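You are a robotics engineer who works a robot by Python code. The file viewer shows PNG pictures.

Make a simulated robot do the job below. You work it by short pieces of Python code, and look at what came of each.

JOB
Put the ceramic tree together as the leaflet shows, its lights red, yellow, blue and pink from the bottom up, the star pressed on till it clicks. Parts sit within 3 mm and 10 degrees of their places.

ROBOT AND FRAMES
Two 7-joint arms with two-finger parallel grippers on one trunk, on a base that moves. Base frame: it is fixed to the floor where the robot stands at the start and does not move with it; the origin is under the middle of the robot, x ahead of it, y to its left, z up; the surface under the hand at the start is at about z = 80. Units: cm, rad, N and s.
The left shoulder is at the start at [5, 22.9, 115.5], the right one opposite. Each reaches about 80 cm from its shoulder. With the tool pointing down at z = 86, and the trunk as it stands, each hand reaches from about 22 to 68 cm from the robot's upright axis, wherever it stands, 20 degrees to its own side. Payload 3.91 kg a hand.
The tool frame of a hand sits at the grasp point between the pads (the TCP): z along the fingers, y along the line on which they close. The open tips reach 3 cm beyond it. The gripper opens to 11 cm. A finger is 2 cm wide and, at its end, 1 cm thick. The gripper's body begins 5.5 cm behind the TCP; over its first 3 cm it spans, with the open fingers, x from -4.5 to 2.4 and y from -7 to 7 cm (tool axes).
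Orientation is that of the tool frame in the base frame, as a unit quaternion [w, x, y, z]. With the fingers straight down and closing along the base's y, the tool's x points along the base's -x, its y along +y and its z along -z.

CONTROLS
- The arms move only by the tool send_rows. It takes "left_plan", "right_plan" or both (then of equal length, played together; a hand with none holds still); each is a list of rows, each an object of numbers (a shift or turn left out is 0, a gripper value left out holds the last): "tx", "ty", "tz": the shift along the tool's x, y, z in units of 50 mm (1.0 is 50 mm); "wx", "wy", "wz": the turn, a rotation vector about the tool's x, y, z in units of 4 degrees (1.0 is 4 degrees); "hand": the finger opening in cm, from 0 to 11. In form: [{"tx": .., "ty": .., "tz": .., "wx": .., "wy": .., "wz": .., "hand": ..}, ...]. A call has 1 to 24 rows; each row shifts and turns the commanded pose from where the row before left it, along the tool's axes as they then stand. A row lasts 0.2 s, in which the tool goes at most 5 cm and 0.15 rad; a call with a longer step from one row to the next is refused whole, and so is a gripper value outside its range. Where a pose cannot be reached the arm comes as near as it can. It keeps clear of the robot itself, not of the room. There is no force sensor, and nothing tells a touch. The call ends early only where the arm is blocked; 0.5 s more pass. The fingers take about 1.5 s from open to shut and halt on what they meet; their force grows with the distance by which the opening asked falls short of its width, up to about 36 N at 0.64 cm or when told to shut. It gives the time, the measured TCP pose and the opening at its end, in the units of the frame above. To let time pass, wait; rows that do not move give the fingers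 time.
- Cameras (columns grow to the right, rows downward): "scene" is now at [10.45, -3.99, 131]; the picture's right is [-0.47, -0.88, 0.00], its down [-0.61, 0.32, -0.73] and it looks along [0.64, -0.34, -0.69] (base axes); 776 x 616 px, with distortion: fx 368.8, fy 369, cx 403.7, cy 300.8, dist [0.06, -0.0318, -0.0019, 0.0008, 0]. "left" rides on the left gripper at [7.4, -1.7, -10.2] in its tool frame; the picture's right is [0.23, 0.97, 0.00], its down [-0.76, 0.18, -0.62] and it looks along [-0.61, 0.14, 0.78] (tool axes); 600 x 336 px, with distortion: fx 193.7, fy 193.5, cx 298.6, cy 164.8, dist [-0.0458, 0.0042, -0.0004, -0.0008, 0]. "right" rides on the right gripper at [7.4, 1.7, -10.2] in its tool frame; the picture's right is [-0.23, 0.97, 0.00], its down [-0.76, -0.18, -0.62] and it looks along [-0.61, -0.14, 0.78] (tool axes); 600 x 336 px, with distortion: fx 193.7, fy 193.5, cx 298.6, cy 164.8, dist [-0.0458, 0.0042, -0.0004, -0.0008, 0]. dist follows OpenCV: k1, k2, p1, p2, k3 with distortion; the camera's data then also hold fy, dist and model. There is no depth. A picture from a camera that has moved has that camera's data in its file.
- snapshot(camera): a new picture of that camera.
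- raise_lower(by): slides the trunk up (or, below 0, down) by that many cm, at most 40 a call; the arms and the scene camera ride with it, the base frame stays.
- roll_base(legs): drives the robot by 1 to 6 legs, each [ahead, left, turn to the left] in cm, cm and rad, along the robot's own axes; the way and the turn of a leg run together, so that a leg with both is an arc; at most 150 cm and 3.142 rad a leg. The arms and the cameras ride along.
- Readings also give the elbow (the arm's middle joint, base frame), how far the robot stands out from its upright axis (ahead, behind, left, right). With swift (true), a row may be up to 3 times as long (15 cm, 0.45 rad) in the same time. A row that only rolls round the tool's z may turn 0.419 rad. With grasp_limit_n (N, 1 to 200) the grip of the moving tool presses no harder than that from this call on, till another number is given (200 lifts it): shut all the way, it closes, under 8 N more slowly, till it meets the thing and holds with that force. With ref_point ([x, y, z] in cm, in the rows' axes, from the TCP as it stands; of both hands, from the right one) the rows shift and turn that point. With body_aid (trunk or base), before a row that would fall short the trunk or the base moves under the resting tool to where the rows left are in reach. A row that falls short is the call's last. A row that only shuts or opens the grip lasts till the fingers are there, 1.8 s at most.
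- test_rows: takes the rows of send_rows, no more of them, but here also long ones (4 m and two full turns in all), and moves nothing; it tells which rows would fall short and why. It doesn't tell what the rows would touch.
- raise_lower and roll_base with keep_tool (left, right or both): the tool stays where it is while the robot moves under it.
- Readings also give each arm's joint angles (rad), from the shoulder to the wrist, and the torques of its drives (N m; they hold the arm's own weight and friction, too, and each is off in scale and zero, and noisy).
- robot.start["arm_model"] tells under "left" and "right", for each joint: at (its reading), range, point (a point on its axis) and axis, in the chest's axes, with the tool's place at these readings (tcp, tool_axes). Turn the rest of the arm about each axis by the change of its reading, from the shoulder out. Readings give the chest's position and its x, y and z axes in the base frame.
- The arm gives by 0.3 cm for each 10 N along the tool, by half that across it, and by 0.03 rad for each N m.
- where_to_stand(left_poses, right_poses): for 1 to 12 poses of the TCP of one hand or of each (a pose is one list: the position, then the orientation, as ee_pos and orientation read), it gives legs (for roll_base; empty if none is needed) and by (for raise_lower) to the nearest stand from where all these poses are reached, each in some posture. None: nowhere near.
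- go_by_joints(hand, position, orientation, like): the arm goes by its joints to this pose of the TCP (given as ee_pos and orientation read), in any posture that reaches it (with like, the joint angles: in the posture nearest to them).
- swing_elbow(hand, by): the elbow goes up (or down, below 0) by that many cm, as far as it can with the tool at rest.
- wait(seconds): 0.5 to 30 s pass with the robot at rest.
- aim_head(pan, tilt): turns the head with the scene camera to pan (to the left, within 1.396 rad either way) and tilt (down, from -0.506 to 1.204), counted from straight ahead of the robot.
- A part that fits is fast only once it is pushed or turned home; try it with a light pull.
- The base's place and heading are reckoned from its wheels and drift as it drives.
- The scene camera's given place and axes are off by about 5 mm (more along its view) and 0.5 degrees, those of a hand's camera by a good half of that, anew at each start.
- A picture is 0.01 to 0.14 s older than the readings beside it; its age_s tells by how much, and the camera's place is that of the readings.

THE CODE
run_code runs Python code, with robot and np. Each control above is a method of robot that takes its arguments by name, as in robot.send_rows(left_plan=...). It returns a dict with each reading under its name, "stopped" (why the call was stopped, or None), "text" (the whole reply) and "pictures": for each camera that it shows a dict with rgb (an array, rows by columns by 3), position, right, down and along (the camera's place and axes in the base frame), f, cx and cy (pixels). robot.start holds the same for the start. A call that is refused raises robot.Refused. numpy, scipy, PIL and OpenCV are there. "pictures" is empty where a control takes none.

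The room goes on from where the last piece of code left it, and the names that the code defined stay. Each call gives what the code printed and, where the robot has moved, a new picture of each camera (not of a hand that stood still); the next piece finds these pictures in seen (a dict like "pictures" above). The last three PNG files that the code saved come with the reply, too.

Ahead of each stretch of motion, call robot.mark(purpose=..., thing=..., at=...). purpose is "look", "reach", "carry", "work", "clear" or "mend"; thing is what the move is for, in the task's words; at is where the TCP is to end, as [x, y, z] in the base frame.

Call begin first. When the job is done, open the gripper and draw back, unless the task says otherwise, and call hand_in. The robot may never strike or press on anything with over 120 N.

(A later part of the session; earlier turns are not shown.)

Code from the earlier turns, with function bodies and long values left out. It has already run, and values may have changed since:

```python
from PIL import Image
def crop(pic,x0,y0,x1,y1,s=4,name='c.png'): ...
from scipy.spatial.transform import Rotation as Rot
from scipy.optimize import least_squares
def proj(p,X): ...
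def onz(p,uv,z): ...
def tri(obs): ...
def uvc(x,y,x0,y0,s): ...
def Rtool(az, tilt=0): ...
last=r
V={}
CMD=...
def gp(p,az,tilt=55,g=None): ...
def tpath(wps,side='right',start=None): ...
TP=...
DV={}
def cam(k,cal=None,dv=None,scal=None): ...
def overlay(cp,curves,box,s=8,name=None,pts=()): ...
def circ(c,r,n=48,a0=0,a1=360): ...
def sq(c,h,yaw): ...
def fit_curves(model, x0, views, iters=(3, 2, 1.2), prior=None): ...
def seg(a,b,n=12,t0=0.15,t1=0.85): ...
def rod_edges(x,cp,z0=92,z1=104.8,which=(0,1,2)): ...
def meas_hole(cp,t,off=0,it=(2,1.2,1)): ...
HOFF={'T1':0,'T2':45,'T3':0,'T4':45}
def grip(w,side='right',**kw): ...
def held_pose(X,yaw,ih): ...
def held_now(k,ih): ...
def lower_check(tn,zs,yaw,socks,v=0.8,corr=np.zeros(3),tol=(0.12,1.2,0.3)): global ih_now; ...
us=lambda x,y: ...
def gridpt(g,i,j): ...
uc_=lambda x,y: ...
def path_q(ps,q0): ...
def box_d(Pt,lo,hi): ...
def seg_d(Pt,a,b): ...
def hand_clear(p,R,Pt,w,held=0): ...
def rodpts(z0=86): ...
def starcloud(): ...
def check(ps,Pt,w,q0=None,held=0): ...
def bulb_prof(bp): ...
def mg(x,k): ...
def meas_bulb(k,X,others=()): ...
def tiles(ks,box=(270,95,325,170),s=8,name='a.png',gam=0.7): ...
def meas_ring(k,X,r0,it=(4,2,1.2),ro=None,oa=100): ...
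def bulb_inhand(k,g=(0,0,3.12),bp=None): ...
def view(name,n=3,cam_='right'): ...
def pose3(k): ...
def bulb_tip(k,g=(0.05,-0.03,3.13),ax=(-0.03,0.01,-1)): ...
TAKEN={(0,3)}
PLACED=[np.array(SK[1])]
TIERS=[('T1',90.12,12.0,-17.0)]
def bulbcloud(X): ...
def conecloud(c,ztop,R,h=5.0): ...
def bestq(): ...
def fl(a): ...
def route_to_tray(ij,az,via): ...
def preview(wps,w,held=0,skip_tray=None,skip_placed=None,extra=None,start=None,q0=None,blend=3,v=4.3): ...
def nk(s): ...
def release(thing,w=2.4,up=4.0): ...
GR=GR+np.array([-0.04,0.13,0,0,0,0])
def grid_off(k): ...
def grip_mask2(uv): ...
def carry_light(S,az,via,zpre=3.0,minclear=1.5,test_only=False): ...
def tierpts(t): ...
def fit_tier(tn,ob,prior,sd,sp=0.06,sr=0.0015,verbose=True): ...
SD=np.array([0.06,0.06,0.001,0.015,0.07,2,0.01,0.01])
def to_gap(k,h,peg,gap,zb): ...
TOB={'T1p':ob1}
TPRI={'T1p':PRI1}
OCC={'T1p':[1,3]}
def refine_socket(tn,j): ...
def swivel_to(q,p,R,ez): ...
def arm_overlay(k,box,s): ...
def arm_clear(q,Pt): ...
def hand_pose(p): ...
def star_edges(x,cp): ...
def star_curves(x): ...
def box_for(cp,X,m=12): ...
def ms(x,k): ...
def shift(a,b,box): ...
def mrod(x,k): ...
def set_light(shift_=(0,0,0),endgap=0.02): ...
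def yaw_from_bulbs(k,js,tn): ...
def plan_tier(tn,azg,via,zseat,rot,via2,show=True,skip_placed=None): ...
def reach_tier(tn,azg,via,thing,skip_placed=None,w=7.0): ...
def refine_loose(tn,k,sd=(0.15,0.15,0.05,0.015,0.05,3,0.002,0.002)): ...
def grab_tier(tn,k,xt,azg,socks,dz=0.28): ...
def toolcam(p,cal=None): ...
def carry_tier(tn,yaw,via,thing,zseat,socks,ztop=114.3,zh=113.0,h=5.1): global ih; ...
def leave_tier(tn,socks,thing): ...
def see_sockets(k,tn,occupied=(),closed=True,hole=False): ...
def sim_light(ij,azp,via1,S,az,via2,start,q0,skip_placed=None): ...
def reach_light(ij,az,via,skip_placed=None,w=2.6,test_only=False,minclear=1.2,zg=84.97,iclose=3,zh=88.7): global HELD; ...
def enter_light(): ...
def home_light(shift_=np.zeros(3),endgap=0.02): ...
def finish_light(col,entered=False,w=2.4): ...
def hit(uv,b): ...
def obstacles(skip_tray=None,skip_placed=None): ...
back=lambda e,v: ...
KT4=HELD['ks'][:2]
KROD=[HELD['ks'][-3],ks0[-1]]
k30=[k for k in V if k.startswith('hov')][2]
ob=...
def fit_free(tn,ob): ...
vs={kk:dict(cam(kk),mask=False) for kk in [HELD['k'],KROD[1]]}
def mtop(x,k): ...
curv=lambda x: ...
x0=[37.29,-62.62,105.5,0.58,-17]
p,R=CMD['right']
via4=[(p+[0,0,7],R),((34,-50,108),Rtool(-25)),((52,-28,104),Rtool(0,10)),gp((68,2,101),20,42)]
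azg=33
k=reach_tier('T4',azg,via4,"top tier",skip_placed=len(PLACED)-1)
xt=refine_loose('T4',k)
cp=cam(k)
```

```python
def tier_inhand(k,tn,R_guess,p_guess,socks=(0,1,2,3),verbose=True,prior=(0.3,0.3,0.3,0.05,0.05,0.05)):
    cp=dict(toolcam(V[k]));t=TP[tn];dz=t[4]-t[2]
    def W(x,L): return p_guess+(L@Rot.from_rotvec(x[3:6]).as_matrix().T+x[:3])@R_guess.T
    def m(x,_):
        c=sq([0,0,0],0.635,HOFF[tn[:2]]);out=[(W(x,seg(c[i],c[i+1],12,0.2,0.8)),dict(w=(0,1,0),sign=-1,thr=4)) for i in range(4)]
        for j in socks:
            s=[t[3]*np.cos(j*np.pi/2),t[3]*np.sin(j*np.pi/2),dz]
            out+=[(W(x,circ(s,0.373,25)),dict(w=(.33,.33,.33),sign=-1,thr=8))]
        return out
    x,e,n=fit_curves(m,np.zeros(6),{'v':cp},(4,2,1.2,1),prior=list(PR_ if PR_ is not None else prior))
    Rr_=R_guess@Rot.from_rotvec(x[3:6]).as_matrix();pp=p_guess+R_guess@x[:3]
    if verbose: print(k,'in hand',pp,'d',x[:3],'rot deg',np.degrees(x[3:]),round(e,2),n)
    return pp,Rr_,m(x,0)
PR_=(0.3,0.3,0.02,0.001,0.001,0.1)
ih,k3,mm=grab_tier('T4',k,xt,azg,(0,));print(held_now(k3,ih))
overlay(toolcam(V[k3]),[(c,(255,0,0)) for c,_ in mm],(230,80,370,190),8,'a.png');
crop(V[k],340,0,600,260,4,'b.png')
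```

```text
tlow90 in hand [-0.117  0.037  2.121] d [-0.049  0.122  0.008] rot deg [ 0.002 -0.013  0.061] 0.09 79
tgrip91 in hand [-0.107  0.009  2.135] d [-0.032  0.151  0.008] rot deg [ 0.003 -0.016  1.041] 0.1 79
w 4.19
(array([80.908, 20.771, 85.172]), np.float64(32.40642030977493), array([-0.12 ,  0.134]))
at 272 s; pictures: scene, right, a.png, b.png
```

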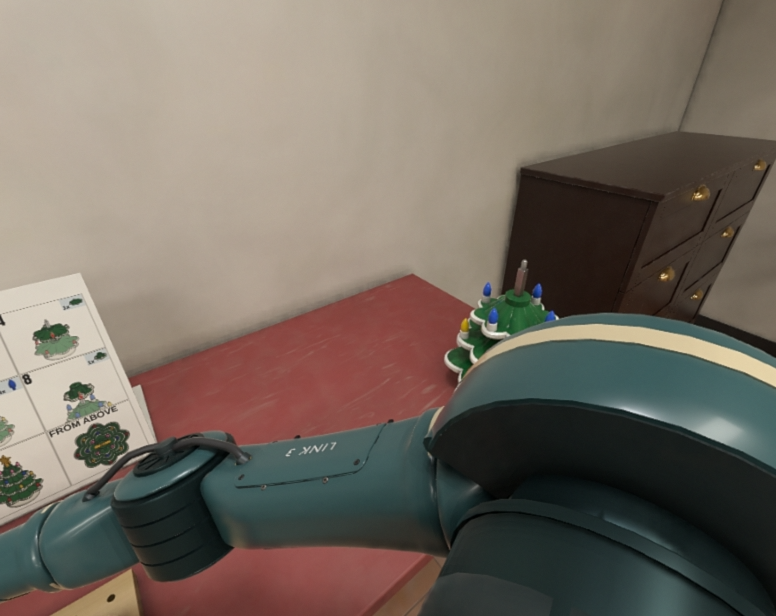

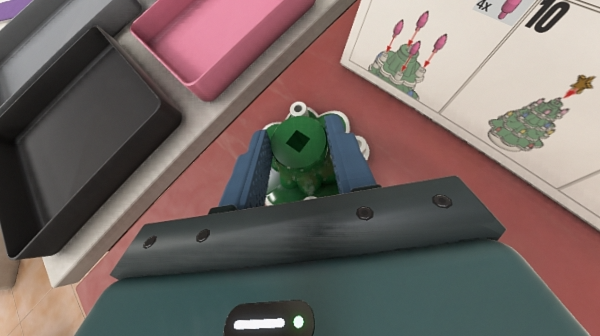

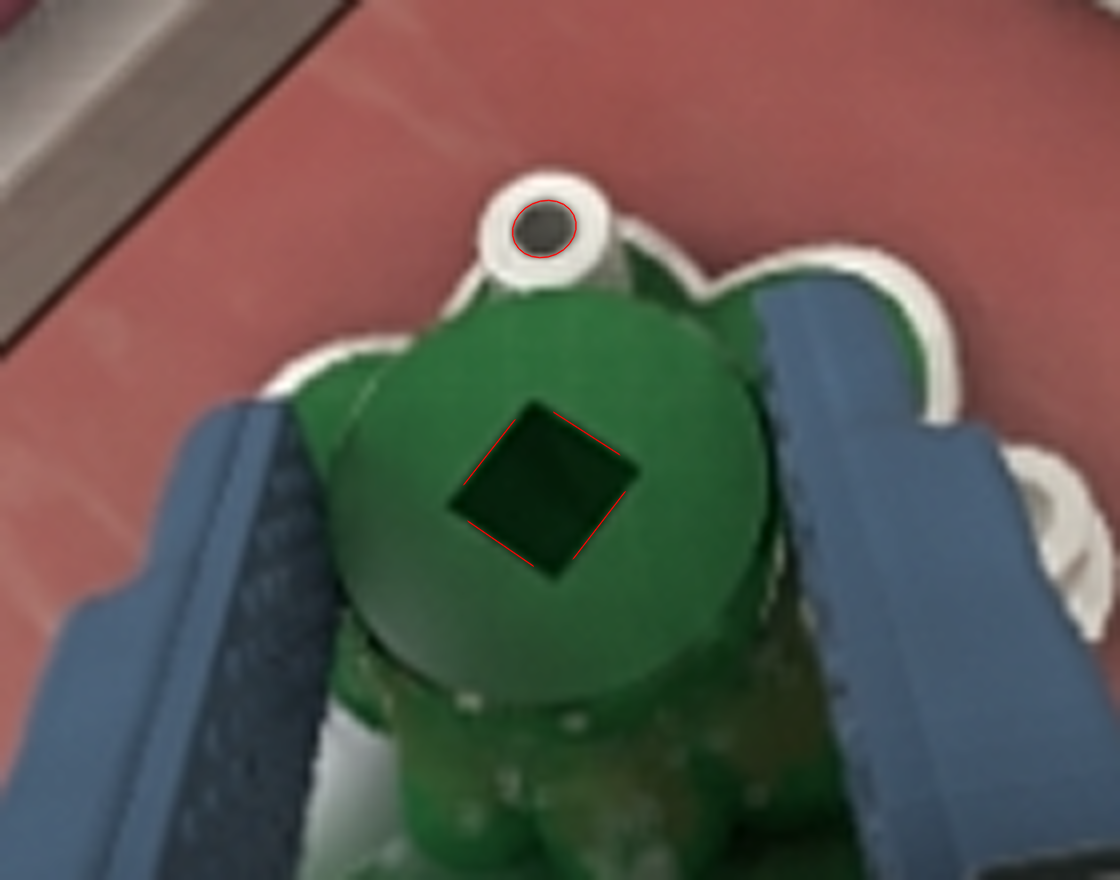

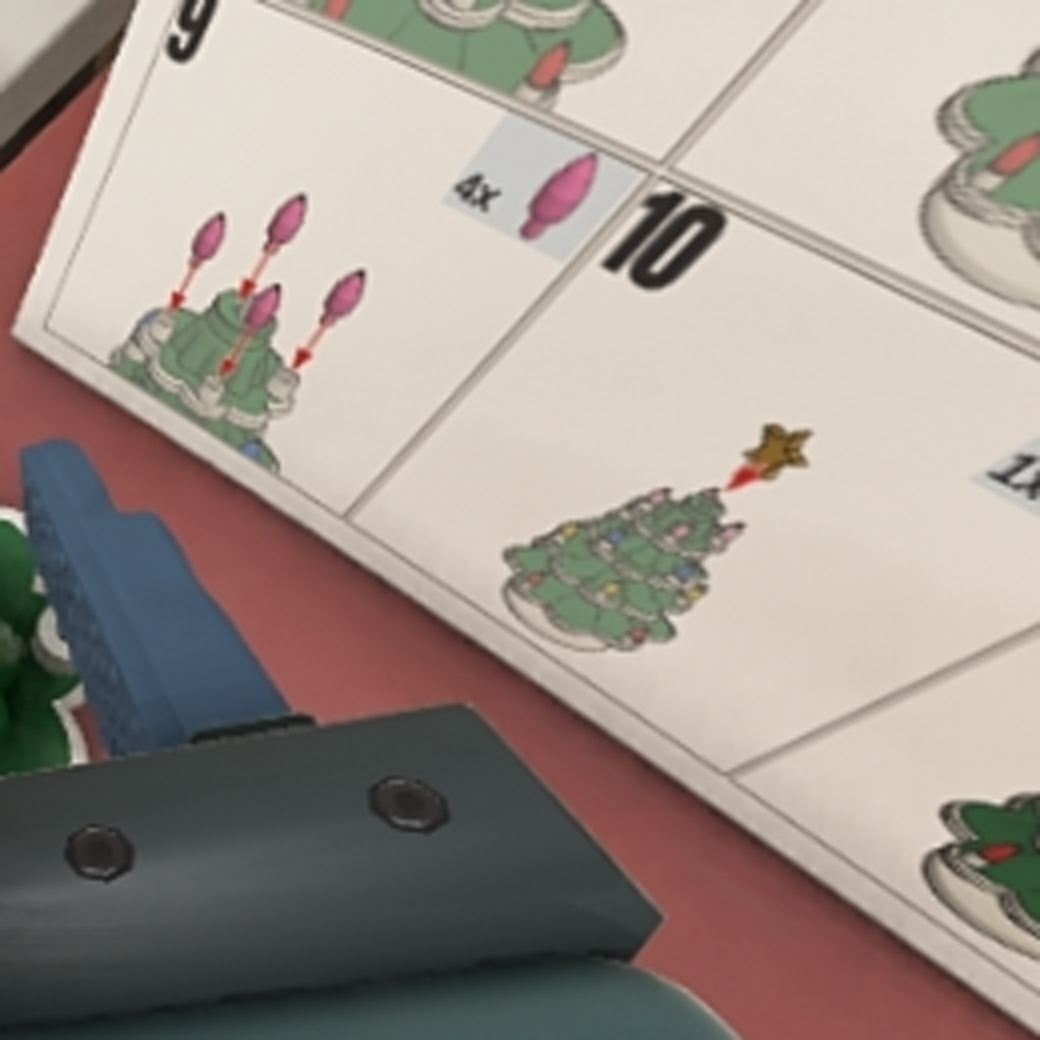

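```python
ROD=np.array([37.27,-62.62]);PR_=(0.3,0.3,0.02,0.003,0.003,0.1)
k=carry_tier('T4',28.6,[held_pose((77,9,103),32,ih),held_pose((64,-28,112),40,ih),held_pose((49,-52,115),35,ih)],"top tier",105.55,(0,));print(last['right_width'])
```

```text
35 rows; {'fing': 1.2, 'fing2': 2.1, 'body': 3.4, 'cam': 10.2, 'wrist': 5.1, 'arm': 7.7} q_end [ 1.61  2.24 -1.49  1.4  -0.68  1.45 -1.35] margin 0.15
every row is in reach place az (np.float64(29.258662576205605), np.float64(54.85955196527188))
tier clearance 0.7
t 280.4 p [ 36.05 -63.54 114.17] dp [ 0.31 -0.11  0.04] dr [ 0.005 -0.005  0.009] w 4.19 q [ 1.52  2.19 -1.26  1.34 -0.66  1.56 -1.24] el [  5. -48. 117.] ch [16.31, 0.88, 115.84]
tover92 in hand [-0.112  0.01   2.134] d [-0.004 -0.001 -0.003] rot deg [0.002 0.028 0.06 ] 0.09 79
(array([ 37.405, -62.745, 112.92 ]), np.float64(29.125774651604058), array([-0.194, -0.276]))
rod (array([ 37.212, -62.671,   0.535, -21.825]), 0.2801251732650409, 87)
4.19
at 280 s; pictures: scene, right
```

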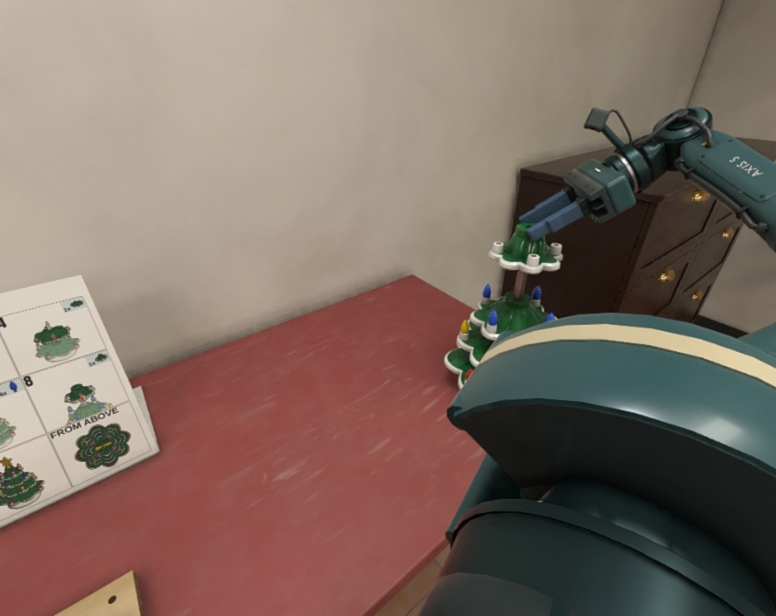

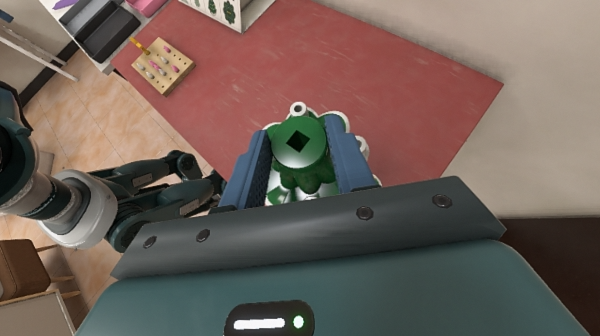

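```python
cS=cam('s'+k);xr_=fit_curves(lambda x,_:[(c,dict(thr=1.5)) for c in rod_edges(x,cS,101.6,104.3)],[37.33,-62.64,0.59,-17],{'s':cS},(2,1.5,1),prior=[0.2,0.2,0.02,100]);print(xr_)
assert abs(xr_[0][0]-37.33)<0.12
c_=np.array([-0.07,0.06,0]);PR_=(0.3,0.3,0.05,0.01,0.01,0.1)
ok=lower_check('T4',[107.8,106.3],28.3,(0,),v=0.9,corr=c_,tol=(0.15,1.5,0.3))
if ok: ok=lower_check('T4',[105.42],28.3,(0,),v=0.3,corr=c_,tol=(0.2,1.5,0.3))
crop(V['tmp'],250,90,350,190,8,'a.png')
```

```text
(array([ 37.326, -62.636,   0.595, -16.516]), 0.09382943815587264, 124)
z 107.8 hub [ 37.24 -62.71 107.79] yaw 28.6 tilt [-0.17  0.11] slip [-0.  0. -0.] [ 0.13 -0.02 -0.08] lag [ 0.04 -0.15 -0.01] tq [-1.05  1.31  8.3   0.  ]
z 106.3 hub [ 37.34 -62.61 106.23] yaw 28.5 tilt [-0.15  0.36] slip [ 0.01 -0.02  0.03] [-0.11  0.25 -0.11] lag [ 0.12 -0.08 -0.07] tq [-1.43  0.23  8.38 -0.45]
z 105.42 hub [ 37.26 -62.75 105.74] yaw 29.4 tilt [-0.9  -0.05] slip [-0.04  0.07 -0.05] [-0.01 -0.57  0.82] lag [ 0.07 -0.11  0.32] tq [-1.95  0.75  4.6  -0.02]
CHECK
at 284 s; pictures: scene, right, a.png
```

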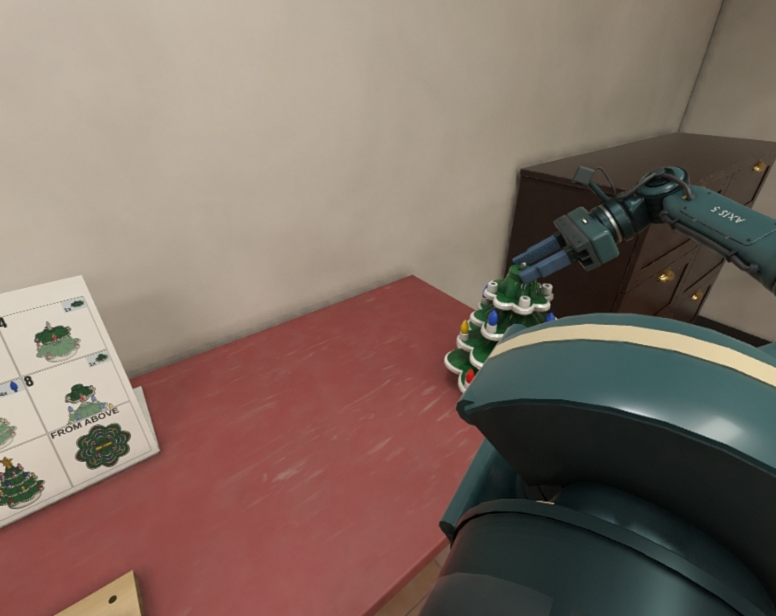

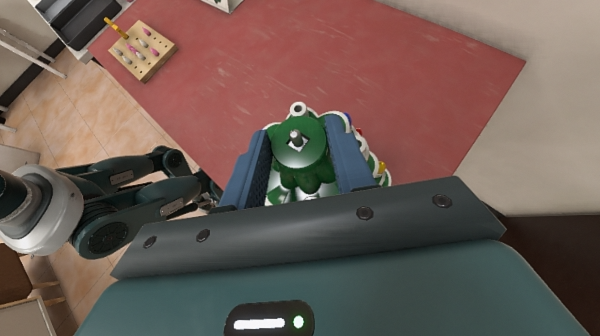

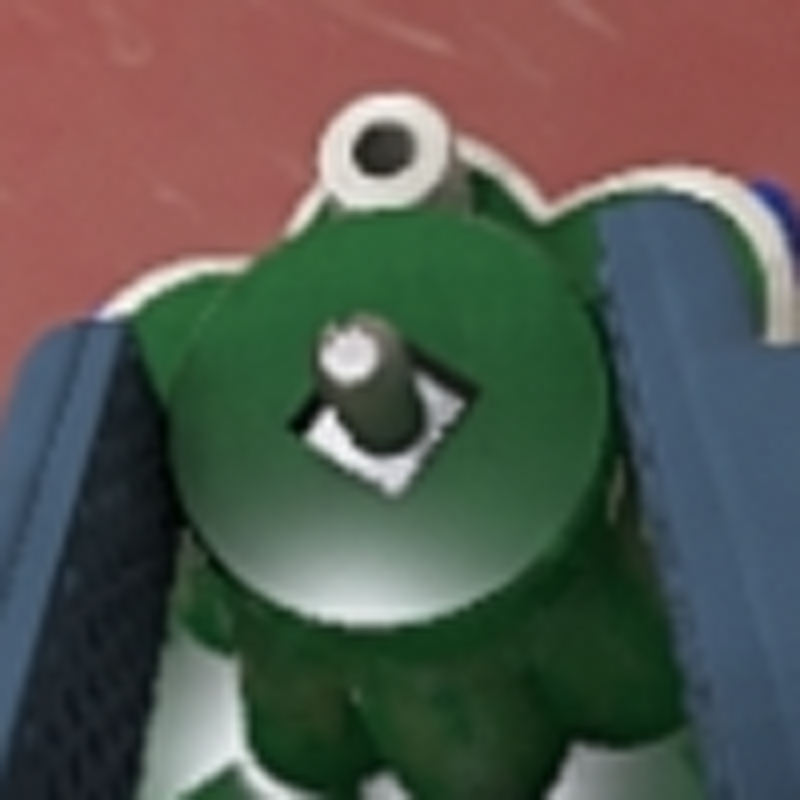

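```python
V['t4seat']=V['tmp']
ks=['s1','sE','C','E','J','t4seat','K','trel27'];vs={k:cam(k) for k in ks}
c0,_=tri([(vs['s1'],(622,213)),(vs['C'],(549,106)),(vs['E'],(513,76))]);print(c0,_)
def mt(x,k):
    a=np.radians(x[3]);u_=np.array([np.cos(a),np.sin(a),0]);v_=np.array([-np.sin(a),np.cos(a),0]);c=np.array(x[:3])
    return [(seg(c,c+v_*16,20,0.1,1),dict(w=(1,-.5,-.5),sign=-1,thr=3)),(seg(c-u_*16,c,20,0,0.9),dict(w=(1,-.5,-.5),sign=-1,thr=3))]
for sg in (0,):
    mt2=lambda x,k:[(c,dict(thr=4)) for c,_ in mt(x,k)]
    print(fit_curves(mt2,[*c0,-16.8],vs,(3,2,1.2)))
# tray bottom and rim bottom of top tier
cp=cam(KT4[1]);t=TP['T4']
def lobe(z,r_): return circ([t[0],t[1],z],r_,80)
cG=cam('G');cF=cam('F')
print('tray foot',tri([(cG,uvc(290,683,115,0,9)),(cam('s1'),us(1298,657))]),'tray top',tri([(cG,uvc(188,610,115,0,9)),(cam('s1'),us(1291,627))]))
```

```text
[ 77.408 -94.302  79.624] [[-0.4, -1.1], [0.1, 0.6], [-0.9, 0.9]]
(array([ 77.751, -94.448,  79.642, -18.656]), 0.21761176509063523, 267)
tray foot (array([49.453, -2.01 , 79.933]), [[0.0, -0.0], [0.0, 0.0]]) tray top (array([49.378, -2.08 , 81.659]), [[-0.0, 0.2], [-0.1, -0.1]])
at 284 s; pictures: none, as the robot has not moved
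```

```python
robot.mark(purpose="clear",thing="top tier",at=fl(CMD['right'][0]))
grip(5.6,quiet=True);k=nk('trel');view(k,3);view('s'+k,3,'scene')
TIERS.append(('T4',105.7,5.8,28.6));TPRI['T4p']=[37.28,-62.64,105.7,4.441,102.9,29,0,0];TP['T4p']=np.array(TPRI['T4p']);OCC['T4p']=[]
TOB['T4p']=see_sockets(k,'T4p')+see_sockets('s'+k,'T4p');print([o[:3] for o in TOB['T4p']]);fit_tier('T4p',TOB['T4p'],TPRI['T4p'],SD);SK=tierpts(TP['T4p'])[1:];print(SK)
def conecloud(c,ztop,R,h=5.0):
    if R<6.1: return np.vstack([circ([c[0],c[1],ztop-dz],r_,50) for dz,r_ in((0,1),(0,2.1),(1,2.15),(1.8,2.5),(2.6,2.8),(3.4,3.1),(4.2,3.4),(4.4,4.5),(4.5,5.8))])
    return np.vstack([circ([c[0],c[1],ztop],2.1,25)]+[circ([c[0],c[1],ztop-1-(h-1.7)*(r_-2.1)/(R-2.1)],r_,60) for r_ in np.linspace(2.1,R,14)])
def rodpts(z0=86): return np.vstack([circ([*ROD,z],0.4,7) for z in (105.7,106,106.5,107)])
p,R=CMD['right'];CH0=CH=np.array([16.2,0.95,last['chest position'][2]]);print(CH0)
out0=[(p+[-0.4,-0.2,3],R),gp((37.5,-62,112),29,52),((49,-44,110),Rtool(28,25)),((55,-20,97),Rtool(10,4))]
vD=[((56,-25,102),Rtool(-25)),((50,-56,109.5),Rtool(-40)),((44.5,-66.5,111),Rtool(-58))]
vC=[((53,-27,101),Rtool(-5)),((38,-50,109.5),Rtool(15)),((31,-60,111),Rtool(29))]
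vA=[((56,-25,101),Rtool(0)),((45,-52,110),Rtool(29))]
vB=[((53,-27,101),Rtool(-35)),((38,-50,110),Rtool(-61))]
def sim_light(ij,azp,via1,S,az,via2,start,q0,skip_placed=None):
    X=gridpt(GR,*ij);g=(np.array([X[0],X[1],84.97]),Rtool(azp))
    w1=via1+[((X[0],X[1],91.5),g[1]),g]
    _,_,_,q=preview(w1,2.6,skip_tray=ij,start=start,q0=q0,skip_placed=skip_placed);TAKEN.add(ij)
    e=(S+[0,0,3.25],Rtool(az));w2=[(g[0]+[0,0,7],g[1])]+via2+[(S+[0,0,8.3],e[1]),e]
    _,_,_,q=preview(w2,2.4,4.4,start=g,q0=q);TAKEN.remove(ij);return e,q,w1+w2
back=lambda e,v:[(e[0]+[0,0,5.0],e[1])]+v[::-1]
e,q,w1=sim_light((2,4),-19,out0,SK[3],-61,vD,(p,R),bestq());print(tpath(w1))
e,q,w2=sim_light((3,1),-19,back(e,vD),SK[2],29,vC,e,q);print(tpath(w1[2:]+w2) if len(w1[2:]+w2)<=24 else '')
e,q,w3=sim_light((1,2),-19,back(e,vC),SK[1],-61,vB,e,q)
e,q,w4=sim_light((1,1),26,back(e,vB[1:])+[((55,-25,101),Rtool(-10))],SK[0],29,[((56,-25,101),Rtool(27)),vA[1]],e,q)
```

```text
[('trel93', 'T4p', 1)]
T4p [ 37.293 -62.639 105.7     4.442 102.91   28.512] tilt [ 0.03 -0.08] max res 0.2 n 1 dv last [-0.013 -0.001 -0.007 -0.     0.     0.   ]
[[ 41.199 -60.518 102.917]
 [ 35.176 -58.735 102.909]
 [ 33.393 -64.759 102.903]
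 [ 39.416 -66.541 102.911]]
[ 16.2    0.95 115.8 ]
21 rows; {'fing': -0.3, 'fing2': 1.3, 'body': 6.0, 'cam': 11.2, 'wrist': 8.9, 'arm': 4.5} q_end [ 0.91  0.29 -1.13  1.67 -2.19  1.81  1.49] margin 0.04
21 rows; {'fing': 0.9, 'fing2': 1.5, 'body': 4.7, 'cam': 11.6, 'wrist': 7.6, 'held': -0.2, 'arm': 4.6} q_end [ 0.92  1.97 -0.94  1.41 -1.34  1.63  0.59] margin -0.11
every row is in reach
24 rows; {'fing': 1.3, 'fing2': 2.2, 'body': 2.1, 'cam': 12.5, 'wrist': 8.2, 'arm': 4.6} q_end [ 1.07 -0.06 -1.17  1.1  -2.21  1.69  1.35] margin -0.12
23 rows; {'fing': 0.8, 'fing2': 1.5, 'body': 3.0, 'cam': 7.5, 'wrist': 7.6, 'held': -0.2, 'arm': 4.4} q_end [ 1.06  2.16 -1.11  1.59 -1.3   1.58 -1.  ] margin -0.06
every row is in reach
23 rows; {'fing': 0.6, 'fing2': 0.8, 'body': 4.2, 'cam': 8.7, 'wrist': 8.7, 'arm': 4.1} q_end [ 0.93  0.06 -1.17  1.52 -2.25  1.82  1.57] margin -0.10
21 rows; {'fing': 0.8, 'fing2': 1.5, 'body': 4.9, 'cam': 7.5, 'wrist': 7.6, 'held': -0.2, 'arm': 3.7} q_end [-0.25  1.04  1.21  1.83 -2.09  2.49  0.66] margin -0.60
22 rows; {'fing': 0.8, 'fing2': 1.5, 'body': 4.4, 'cam': 5.6, 'wrist': 7.3, 'arm': 3.9} q_end [ 1.01 -0.04 -1.24  1.36 -2.2   1.75  0.79] margin -0.60
22 rows; {'fing': 0.9, 'fing2': 1.5, 'body': 4.7, 'cam': 6.6, 'wrist': 7.6, 'held': -0.2, 'arm': 4.7} q_end [ 0.91  2.01 -0.91  1.65 -1.3   1.59 -0.77] margin -0.07
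at 285 s; pictures: scene, right
```

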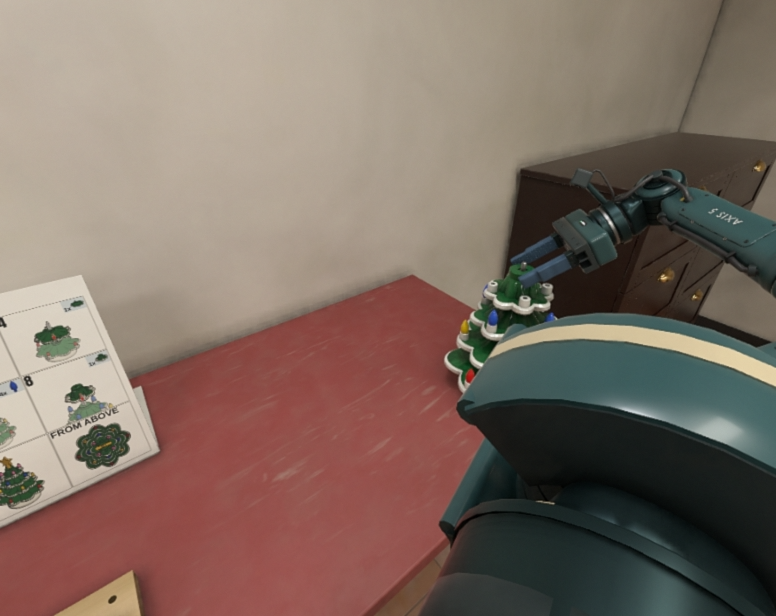

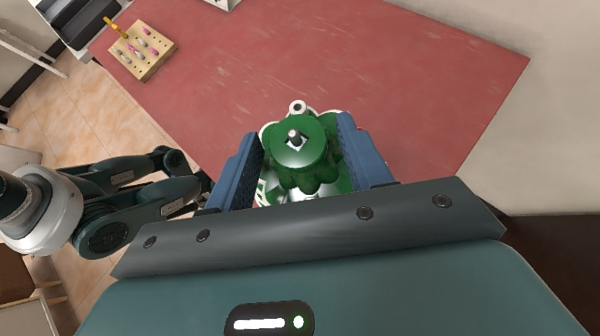

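```python
CHs=CH0.copy();CH0=CH=CHs+[0,0,6.5]
st=(p+[0,0,6.5],R);out1=[((49,-44,110),Rtool(28,25)),((55,-20,97),Rtool(10,4))]
e,q,w1=sim_light((2,4),-19,out1,SK[3],-61,vD,st,bestq())
e,q,w2=sim_light((3,1),-19,back(e,vD),SK[2],29,vC,e,q)
e,q,w3=sim_light((1,2),-19,back(e,vC),SK[1],-61,vB,e,q)
e,q,w4=sim_light((1,1),26,back(e,vB[1:])+[((55,-25,101),Rtool(-10))],SK[0],29,[((56,-25,101),Rtool(27)),vA[1]],e,q)
STAR_IN_TRAY=False
for tl in (0,15,30):
    print('star tilt',tl);g=gp((63.3,16.05,85.5),71.3,tl,1.5)
    _,_,_,q2=preview(back(e,vA[1:])+[((56,-20,101),Rtool(50,tl/2)),(g[0]+[0,0,10],g[1]),g],3,start=e,q0=q)
    for az in (73.6,-16.4):
        h=gp((*ROD,109.3),az,tl,1.5);preview([(g[0]+[0,0,10],g[1]),((52,-25,106),Rtool((71+az)/2,tl)),(h[0]+[3,7,5],h[1]),(h[0]+[0,0,4],h[1]),h],1,start=g,q0=q2)
STAR_IN_TRAY=True;CH0=CH=CHs
```

```text
20 rows; {'fing': 2.2, 'fing2': 2.5, 'body': 5.8, 'cam': 12.1, 'wrist': 9.2, 'arm': 8.9} q_end [ 0.92  0.31 -1.31  1.57 -2.19  1.59  1.49] margin 0.23
21 rows; {'fing': 0.9, 'fing2': 1.5, 'body': 4.7, 'cam': 11.6, 'wrist': 7.6, 'held': -0.2, 'arm': 9.0} q_end [ 0.97  1.95 -1.16  1.45 -1.34  1.45  0.6 ] margin 0.18
24 rows; {'fing': 1.3, 'fing2': 2.2, 'body': 2.1, 'cam': 12.5, 'wrist': 8.2, 'arm': 9.0} q_end [ 1.04 -0.07 -1.31  0.97 -2.17  1.5   1.32] margin 0.16
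23 rows; {'fing': 0.8, 'fing2': 1.5, 'body': 3.0, 'cam': 7.5, 'wrist': 7.6, 'held': -0.2, 'arm': 8.9} q_end [ 1.1   2.14 -1.32  1.64 -1.33  1.41 -0.99] margin 0.20
23 rows; {'fing': 0.6, 'fing2': 0.8, 'body': 4.2, 'cam': 8.7, 'wrist': 8.7, 'arm': 8.7} q_end [ 0.92  0.08 -1.33  1.41 -2.24  1.61  1.56] margin 0.17
21 rows; {'fing': 0.8, 'fing2': 1.5, 'body': 4.9, 'cam': 7.5, 'wrist': 7.6, 'held': -0.2, 'arm': 8.3} q_end [ 0.94  2.2  -1.23  1.87 -1.28  1.3   0.76] margin 0.13
22 rows; {'fing': 0.8, 'fing2': 1.5, 'body': 4.4, 'cam': 5.6, 'wrist': 7.3, 'arm': 8.2} q_end [ 0.97 -0.04 -1.36  1.24 -2.22  1.57  0.76] margin 0.11
22 rows; {'fing': 0.9, 'fing2': 1.5, 'body': 4.7, 'cam': 6.6, 'wrist': 7.6, 'held': -0.2, 'arm': 8.9} q_end [ 0.95  1.98 -1.12  1.69 -1.35  1.42 -0.76] margin 0.16
star tilt 0
24 rows; {'fing': 1.4, 'fing2': 2.3, 'body': 5.9, 'cam': 12.6, 'wrist': 8.7, 'arm': 8.9} q_end [ 1.12 -0.38 -1.37  0.66 -2.12  1.46 -0.21] margin 0.02
25 rows; {'fing': 0.9, 'fing2': 3.8, 'body': 9.2, 'cam': 13.1, 'wrist': 11.5, 'arm': 9.5} q_end [ 1.08  2.07 -1.11  1.65 -1.35  1.57 -1.65] margin 0.03
25 rows; {'fing': 0.9, 'fing2': 3.8, 'body': 9.2, 'cam': 13.1, 'wrist': 11.5, 'arm': 8.8} q_end [ 0.95  2.1  -1.07  1.65 -1.28  1.5  -0.1 ] margin 0.00
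star tilt 15
24 rows; {'fing': 1.4, 'fing2': 2.3, 'body': 5.9, 'cam': 12.6, 'wrist': 8.7, 'arm': 8.8} q_end [ 1.03 -0.15 -1.33  1.05 -2.16  1.29 -0.12] margin 0.25
25 rows; {'fing': 0.8, 'fing2': 3.6, 'body': 7.9, 'cam': 13.3, 'wrist': 11.4, 'arm': 8.9} q_end [ 1.    2.04 -1.12  1.44 -1.06  1.6  -1.83] margin 0.26
24 rows; {'fing': 0.8, 'fing2': 3.6, 'body': 7.9, 'cam': 13.3, 'wrist': 11.4, 'arm': 8.5} q_end [ 1.06  2.26 -1.21  1.79 -1.23  1.2  -0.15] margin 0.13
star tilt 30
24 rows; {'fing': 1.4, 'fing2': 2.3, 'body': 4.9, 'cam': 12.6, 'wrist': 8.6, 'arm': 8.7} q_end [ 0.93  0.01 -1.3   1.26 -2.21  1.06 -0.11] margin 0.30
25 rows; {'fing': 0.6, 'fing2': 3.3, 'body': 6.1, 'cam': 13.4, 'wrist': 9.8, 'arm': 8.4} q_end [ 0.91  1.98 -1.16  1.21 -0.8   1.7  -2.01] margin 0.24
24 rows; {'fing': 0.6, 'fing2': 3.3, 'body': 6.1, 'cam': 13.4, 'wrist': 9.8, 'arm': 8.2} q_end [ 1.14  2.39 -1.35  1.91 -1.18  0.89 -0.24] margin 0.01
at 285 s; pictures: none, as the robot has not moved
```

```python
robot.mark(purpose="clear",thing="top tier",at=fl(p+[0,0,6.5]))
before=np.array(last['right_ee_pos']);r=robot.raise_lower(by=6.5);last=r
print(r['stopped'],r['right_ee_pos'],before,r['chest position'],r['trunk travel left (down, up)'],r['right_joint angles'])
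CMD['right'][0]=CMD['right'][0]+[0,0,6.5];CMD['left'][0]=CMD['left'][0]+[0,0,6.5];CH0=CH=np.array([16.2,0.95,r['chest position'][2]])
print(np.array(r['right_ee_pos'])-CMD['right'][0])
assert not r['stopped'] and np.linalg.norm(np.array(r['right_ee_pos'])-CMD['right'][0])<0.7
reach_light((2,4),-19,out1,iclose=4)
tiles(HELD['ks'],(265,85,330,170),6)
```

```text
None [35.91, -63.43, 113.01] [ 35.94 -63.47 106.66] [16.26, 0.94, 122.04] [-44.0, 6.3] [1.614, 2.236, -1.508, 1.405, -0.677, 1.438, -1.365]
[ 0.247 -0.076 -0.039]
19 rows; {'fing': 2.2, 'fing2': 2.5, 'body': 5.8, 'cam': 12.1, 'wrist': 9.2, 'arm': 8.9} q_end [ 0.93  0.31 -1.31  1.57 -2.18  1.6   1.5 ] margin 0.23
t 290.3 p [58.65 -2.82 88.87] dp [-0.16 -0.09  0.17] dr [-0.002  0.     0.006] w 2.55 q [ 0.97  0.33 -1.28  1.65 -2.13  1.68  1.53] el [ 46. -30. 106.] ch [16.25, 0.94, 122.03]
grid offset [ 0.03 -0.07] 19 [0.02 0.03] lag [-0.19 -0.07  0.09]
before closing: tip offset [ 0.058 -0.151] 0.13 32 tcp z 84.97 lag [-0.13 -0.17  0.11]
gripped: w 1.41 tip offset [0.014 0.018] 0.26 33
at 293 s; pictures: scene, right, left, a.png
```

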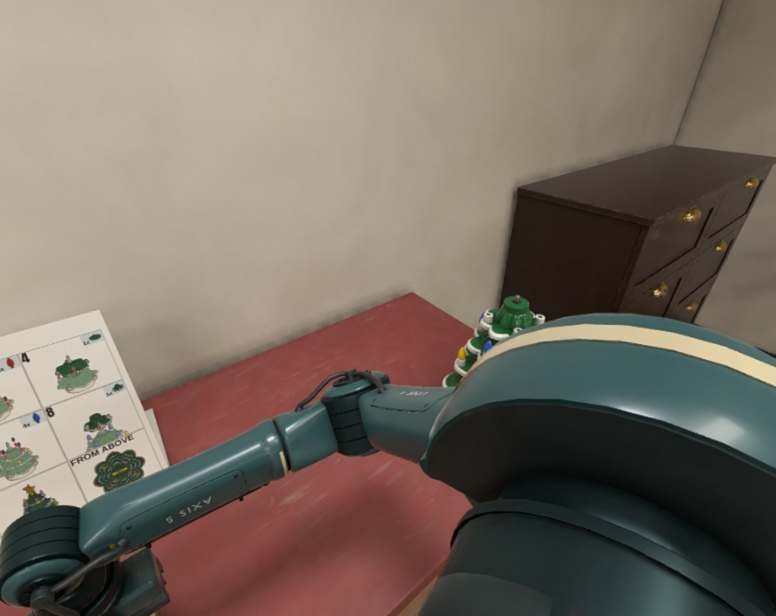

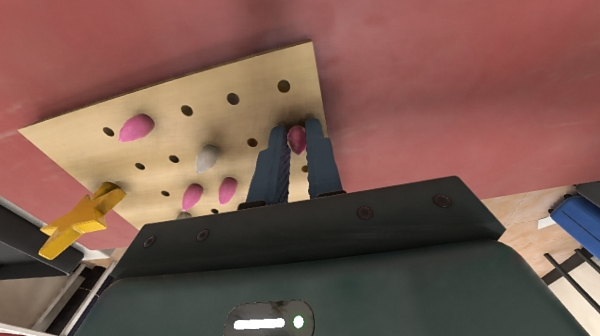

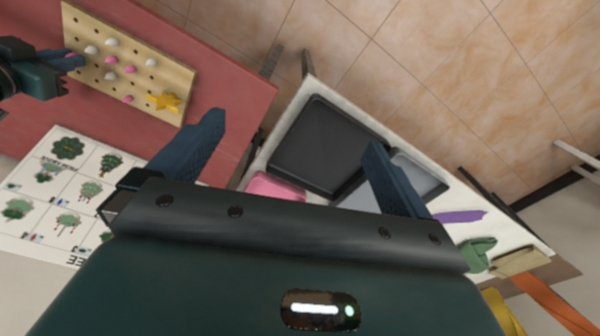

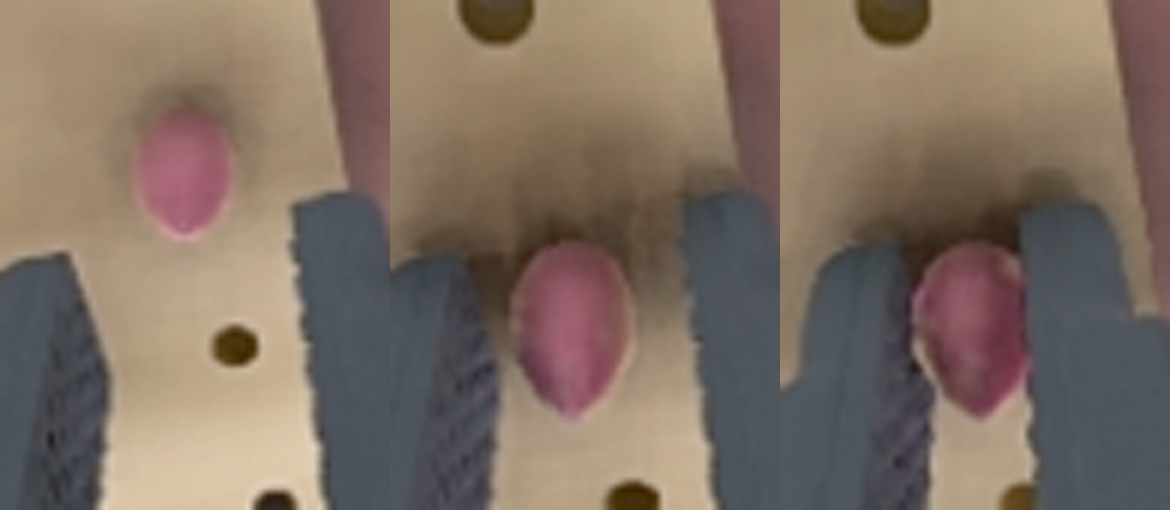

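```python
SK=tierpts(TP['T4p'])[1:]
carry_light(SK[3],-61,vD,zpre=2.3);refine_socket('T4p',3)
tiles(HELD['ks'][-2:],(265,85,330,170),7)
```

```text
21 rows; {'fing': 0.9, 'fing2': 1.5, 'body': 4.5, 'cam': 11.5, 'wrist': 7.4, 'held': -0.2, 'arm': 9.0} q_end [ 0.99  1.95 -1.16  1.45 -1.35  1.45  0.6 ] margin 0.18
every row is in reach
t 297.6 p [ 39.77 -66.57 108.9 ] dp [ 0.35 -0.03 -0.01] dr [-0.    -0.004  0.01 ] w 1.41 q [ 1.07  1.93 -1.11  1.43 -1.4   1.57  0.6 ] el [ 14. -52. 128.] ch [16.22, 0.91, 122.22]
socket [ 39.377 -66.497 102.911] vs model [-0.04  0.04] r 0.364 0.1 33 in hand [-0.24  0.32  5.97] | tip [-0.051  0.101] 0.14 27 w 1.41
T4p [ 37.286 -62.619 105.7     4.442 102.929  28.2  ] tilt [0.01 0.04] max res 0.4 n 3 dv last [ 0.003 -0.021 -0.017 -0.    -0.     0.   ]
socket [ 39.385 -66.533 102.927] in hand [-0.22  0.33  5.94]
at 298 s; pictures: scene, right, a.png
```

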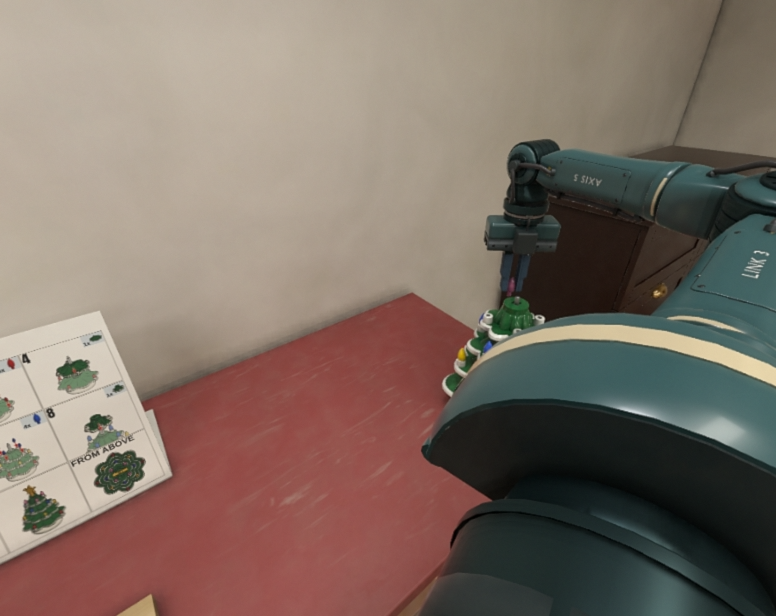

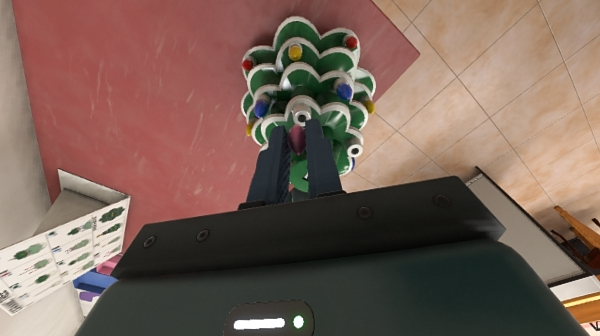

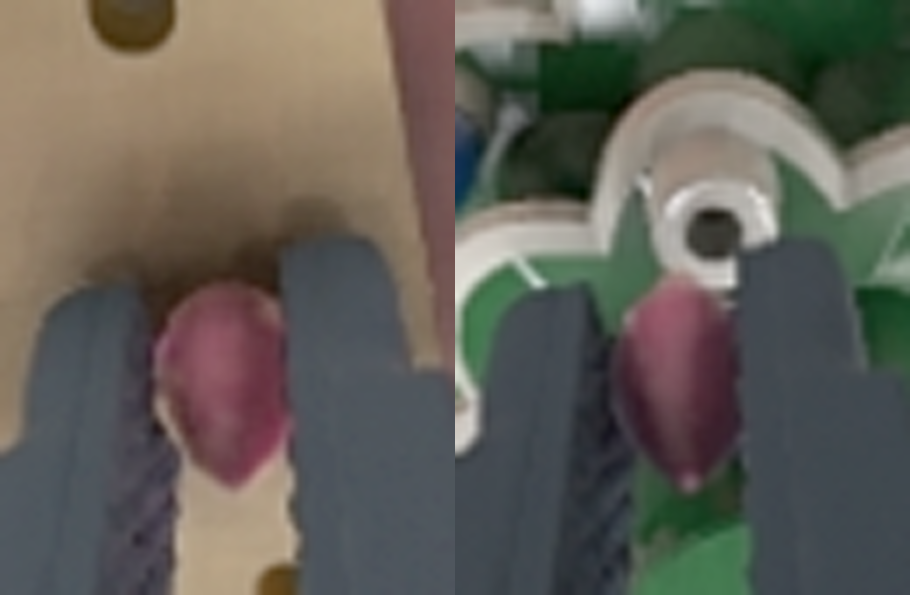

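```python
def to_gap(k,h,peg,gap,zb):
    pos,R=V[k]['hp'];d=DV.get(k,np.zeros(6));pos=pos+d[:3];R=Rot.from_rotvec(d[3:]).as_matrix()@R
    off=pos-V[k]['log']['cmd'][0]
    return np.array(h)+[0,0,gap]-R@np.array([peg[0],peg[1],zb])-(0.45*off+0.55*np.array([0.13,0.04,0.12]))
ks0=finish_light('pink');e=tuple(CMD['right'])
tiles(ks0,(265,85,330,170),6,'b.png')
reach_light((3,1),-19,back(e,vD),skip_placed=len(PLACED)-1)
SK=tierpts(TP['T4p'])[1:]
carry_light(SK[2],29,vC,zpre=2.3);refine_socket('T4p',2)
tiles(HELD['ks'][-2:],(265,85,330,170),6)
```

```text
entered: peg [-0.06 -0.09] gap 0.72 tip shift [-0.01 -0.09] lag [ 0.25 -0.08  0.15] was [ 0.34 -0.   -0.03] dtq [-0.1  0.1 -0.3 -0.7  0.1 -0.  -0. ]
home: tip shift [ 0.01 -0.07] base above socket 0.10 lag [ 0.27 -0.09  0.18] dtq [ 0.1  0.6  0.3  0.4  0.   0.  -0. ]
released: tip shift (array([-0.028,  0.028]), 0.10613435945058856, 33)
tier shift on release [0.02 0.07]
23 rows; {'fing': 1.1, 'fing2': 2.1, 'body': 2.1, 'cam': 12.5, 'wrist': 8.2, 'arm': 9.3} q_end [ 1.07 -0.07 -1.35  0.98 -2.12  1.49  1.34] margin 0.19
t 305.4 p [65.57  6.33 88.77] dp [-0.13 -0.03  0.07] dr [-0.    -0.002  0.004] w 2.57 q [ 1.15 -0.03 -1.37  1.08 -2.04  1.55  1.4 ] el [ 50. -19. 109.] ch [16.26, 0.98, 121.77]
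grid offset [ 0.15 -0.01] 15 [0.02 0.03] lag [-0.13  0.05  0.1 ]
before closing: tip offset [-0.026 -0.005] 0.18 32 tcp z 84.98 lag [-0.12 -0.04  0.12]
gripped: w 1.34 tip offset [-0.078 -0.015] 0.29 31
23 rows; {'fing': 0.8, 'fing2': 1.5, 'body': 3.0, 'cam': 7.3, 'wrist': 7.5, 'held': -0.2, 'arm': 9.7} q_end [ 1.24  2.12 -1.36  1.64 -1.41  1.49 -0.98] margin 0.25
every row is in reach
t 313.5 p [ 33.44 -64.82 108.98] dp [ 0.07 -0.1   0.05] dr [-0.001  0.002  0.005] w 1.33 q [ 1.18  2.13 -1.24  1.62 -1.37  1.56 -0.99] el [  8. -49. 128.] ch [16.26, 0.97, 121.81]
socket [ 33.256 -64.736 102.931] vs model [-0.11 -0.02] r 0.365 0.1 33 in hand [-0.09 -0.17  6.06] | tip [-0.081 -0.011] 0.1 32 w 1.33
T4p [ 37.263 -62.62  105.7     4.439 102.93   28.039] tilt [-0.47 -0.04] max res 1.4 n 5 dv last [ 0.086  0.021  0.021  0.    -0.     0.   ]
socket [ 33.342 -64.714 102.944] in hand [-0.1  -0.17  6.07]
at 314 s; pictures: scene, right, b.png, a.png
```

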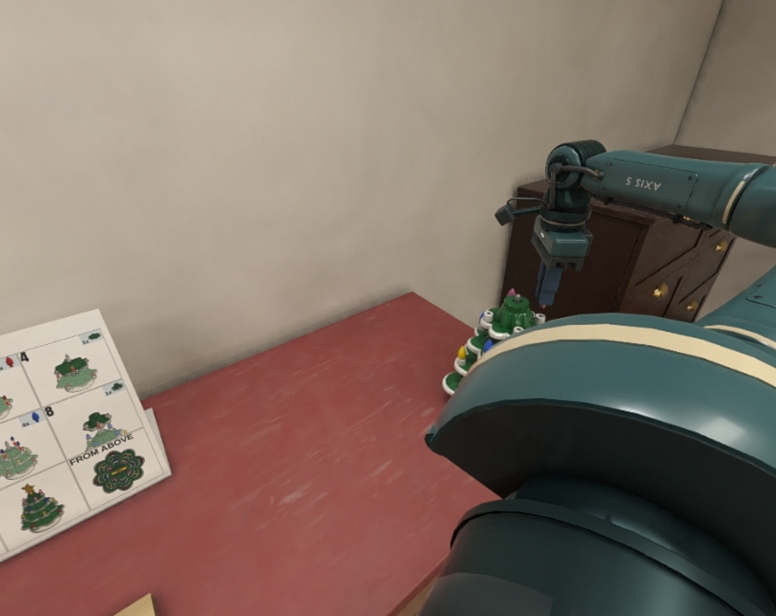

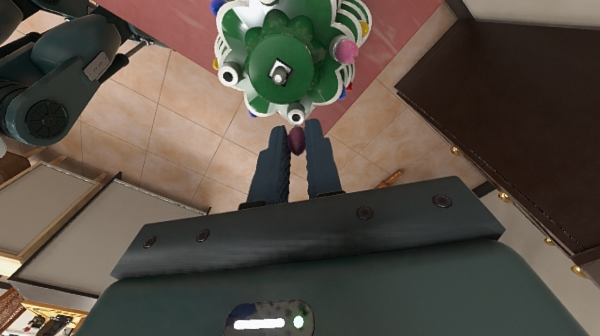

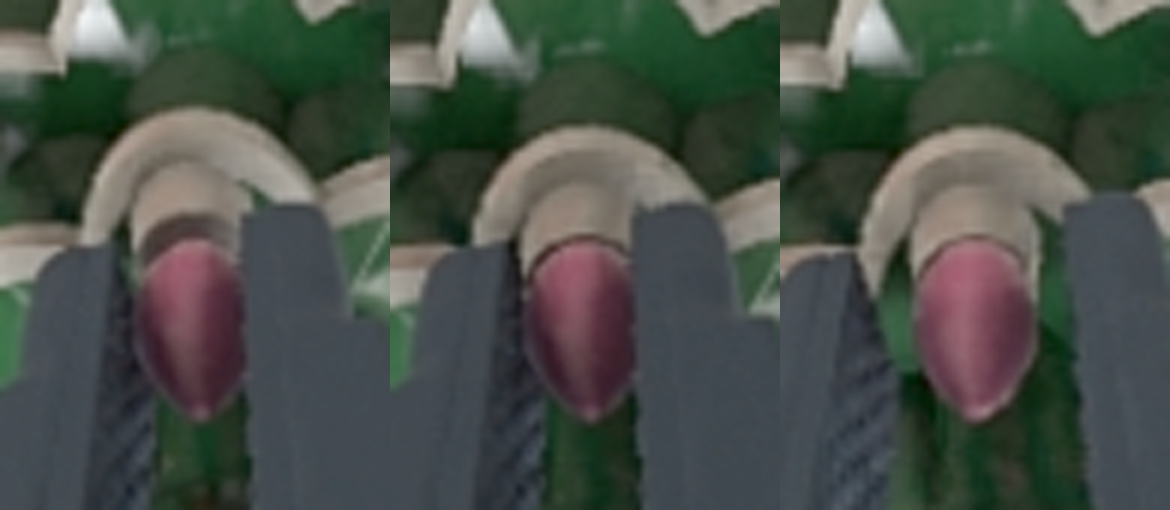

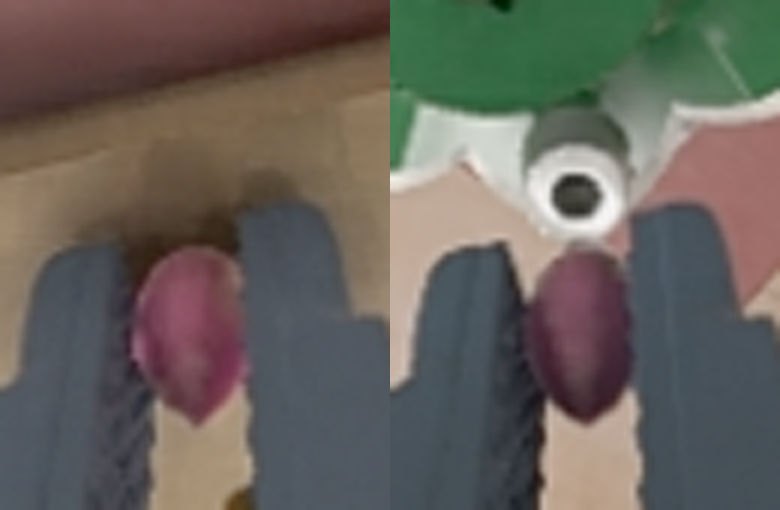

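```python
KPIN=[HELD['k']]
ks0=finish_light('pink');e=tuple(CMD['right']);KPIN.append(ks0[-1])
tiles(ks0,(265,85,330,170),6,'b.png')
reach_light((1,2),-19,back(e,vC),skip_placed=len(PLACED)-1)
SK=tierpts(TP['T4p'])[1:]
carry_light(SK[1],-61,vB,zpre=2.3);refine_socket('T4p',1)
tiles(HELD['ks'][-2:],(265,85,330,170),6)
```

```text
entered: peg [-0.13 -0.01] gap 0.59 tip shift [-0. -0.] lag [ 0.19 -0.16  0.07] was [ 0.06 -0.11  0.06] dtq [ 0.   0.5 -0.4  0.3 -0.  -0.  -0. ]
home: tip shift [ 0. -0.] base above socket 0.05 lag [ 0.23 -0.15  0.12] dtq [-0.1 -0.5 -0.2  0.3 -0.  -0.   0. ]
released: tip shift (array([-0.027,  0.032]), 0.09761633370099283, 33)
tier shift on release [ 1.45 -1.72]
22 rows; {'fing': 0.6, 'fing2': 0.8, 'body': 4.2, 'cam': 8.6, 'wrist': 8.7, 'arm': 9.3} q_end [ 0.99  0.1  -1.41  1.41 -2.15  1.56  1.61] margin 0.24
t 321.1 p [57.49  5.19 88.81] dp [-0.24 -0.07  0.11] dr [-0.002 -0.002  0.01 ] w 2.62 q [ 1.04  0.11 -1.38  1.49 -2.11  1.65  1.63] el [ 48. -23. 106.] ch [16.19, 0.95, 122.06]
grid offset [ 0.03 -0.01] 20 [0.02 0.01] lag [-0.26 -0.02  0.12]
before closing: tip offset [ 0.132 -0.053] 0.14 32 tcp z 84.92 lag [-0.24 -0.07  0.07]
gripped: w 1.33 tip offset [0.117 0.001] 0.17 33
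20 rows; {'fing': 0.7, 'fing2': 1.5, 'body': 4.8, 'cam': 7.3, 'wrist': 7.4, 'held': -0.3, 'arm': 8.9} q_end [ 1.09  2.17 -1.28  1.87 -1.35  1.39  0.78] margin 0.21
every row is in reach
t 328.7 p [ 35.32 -58.8  108.95] dp [ 0.14 -0.08  0.05] dr [-0.002  0.001  0.006] w 1.32 q [ 1.13  2.17 -1.19  1.85 -1.34  1.52  0.78] el [  7. -49. 129.] ch [16.24, 0.93, 121.81]
socket [ 35.115 -58.7   102.896] vs model [-0.06  0.02] r 0.371 0.09 33 in hand [-0.15  0.13  6.09] | tip [ 0.125 -0.009] 0.23 27 w 1.32
T4p [ 37.246 -62.601 105.7     4.442 102.942  28.31 ] tilt [-0.94 -0.34] max res 1.6 n 7 dv last [ 0.031 -0.045 -0.028  0.     0.001 -0.002]
socket [ 35.142 -58.745 102.866] in hand [-0.15  0.13  6.09]
at 329 s; pictures: scene, right, b.png, a.png
```

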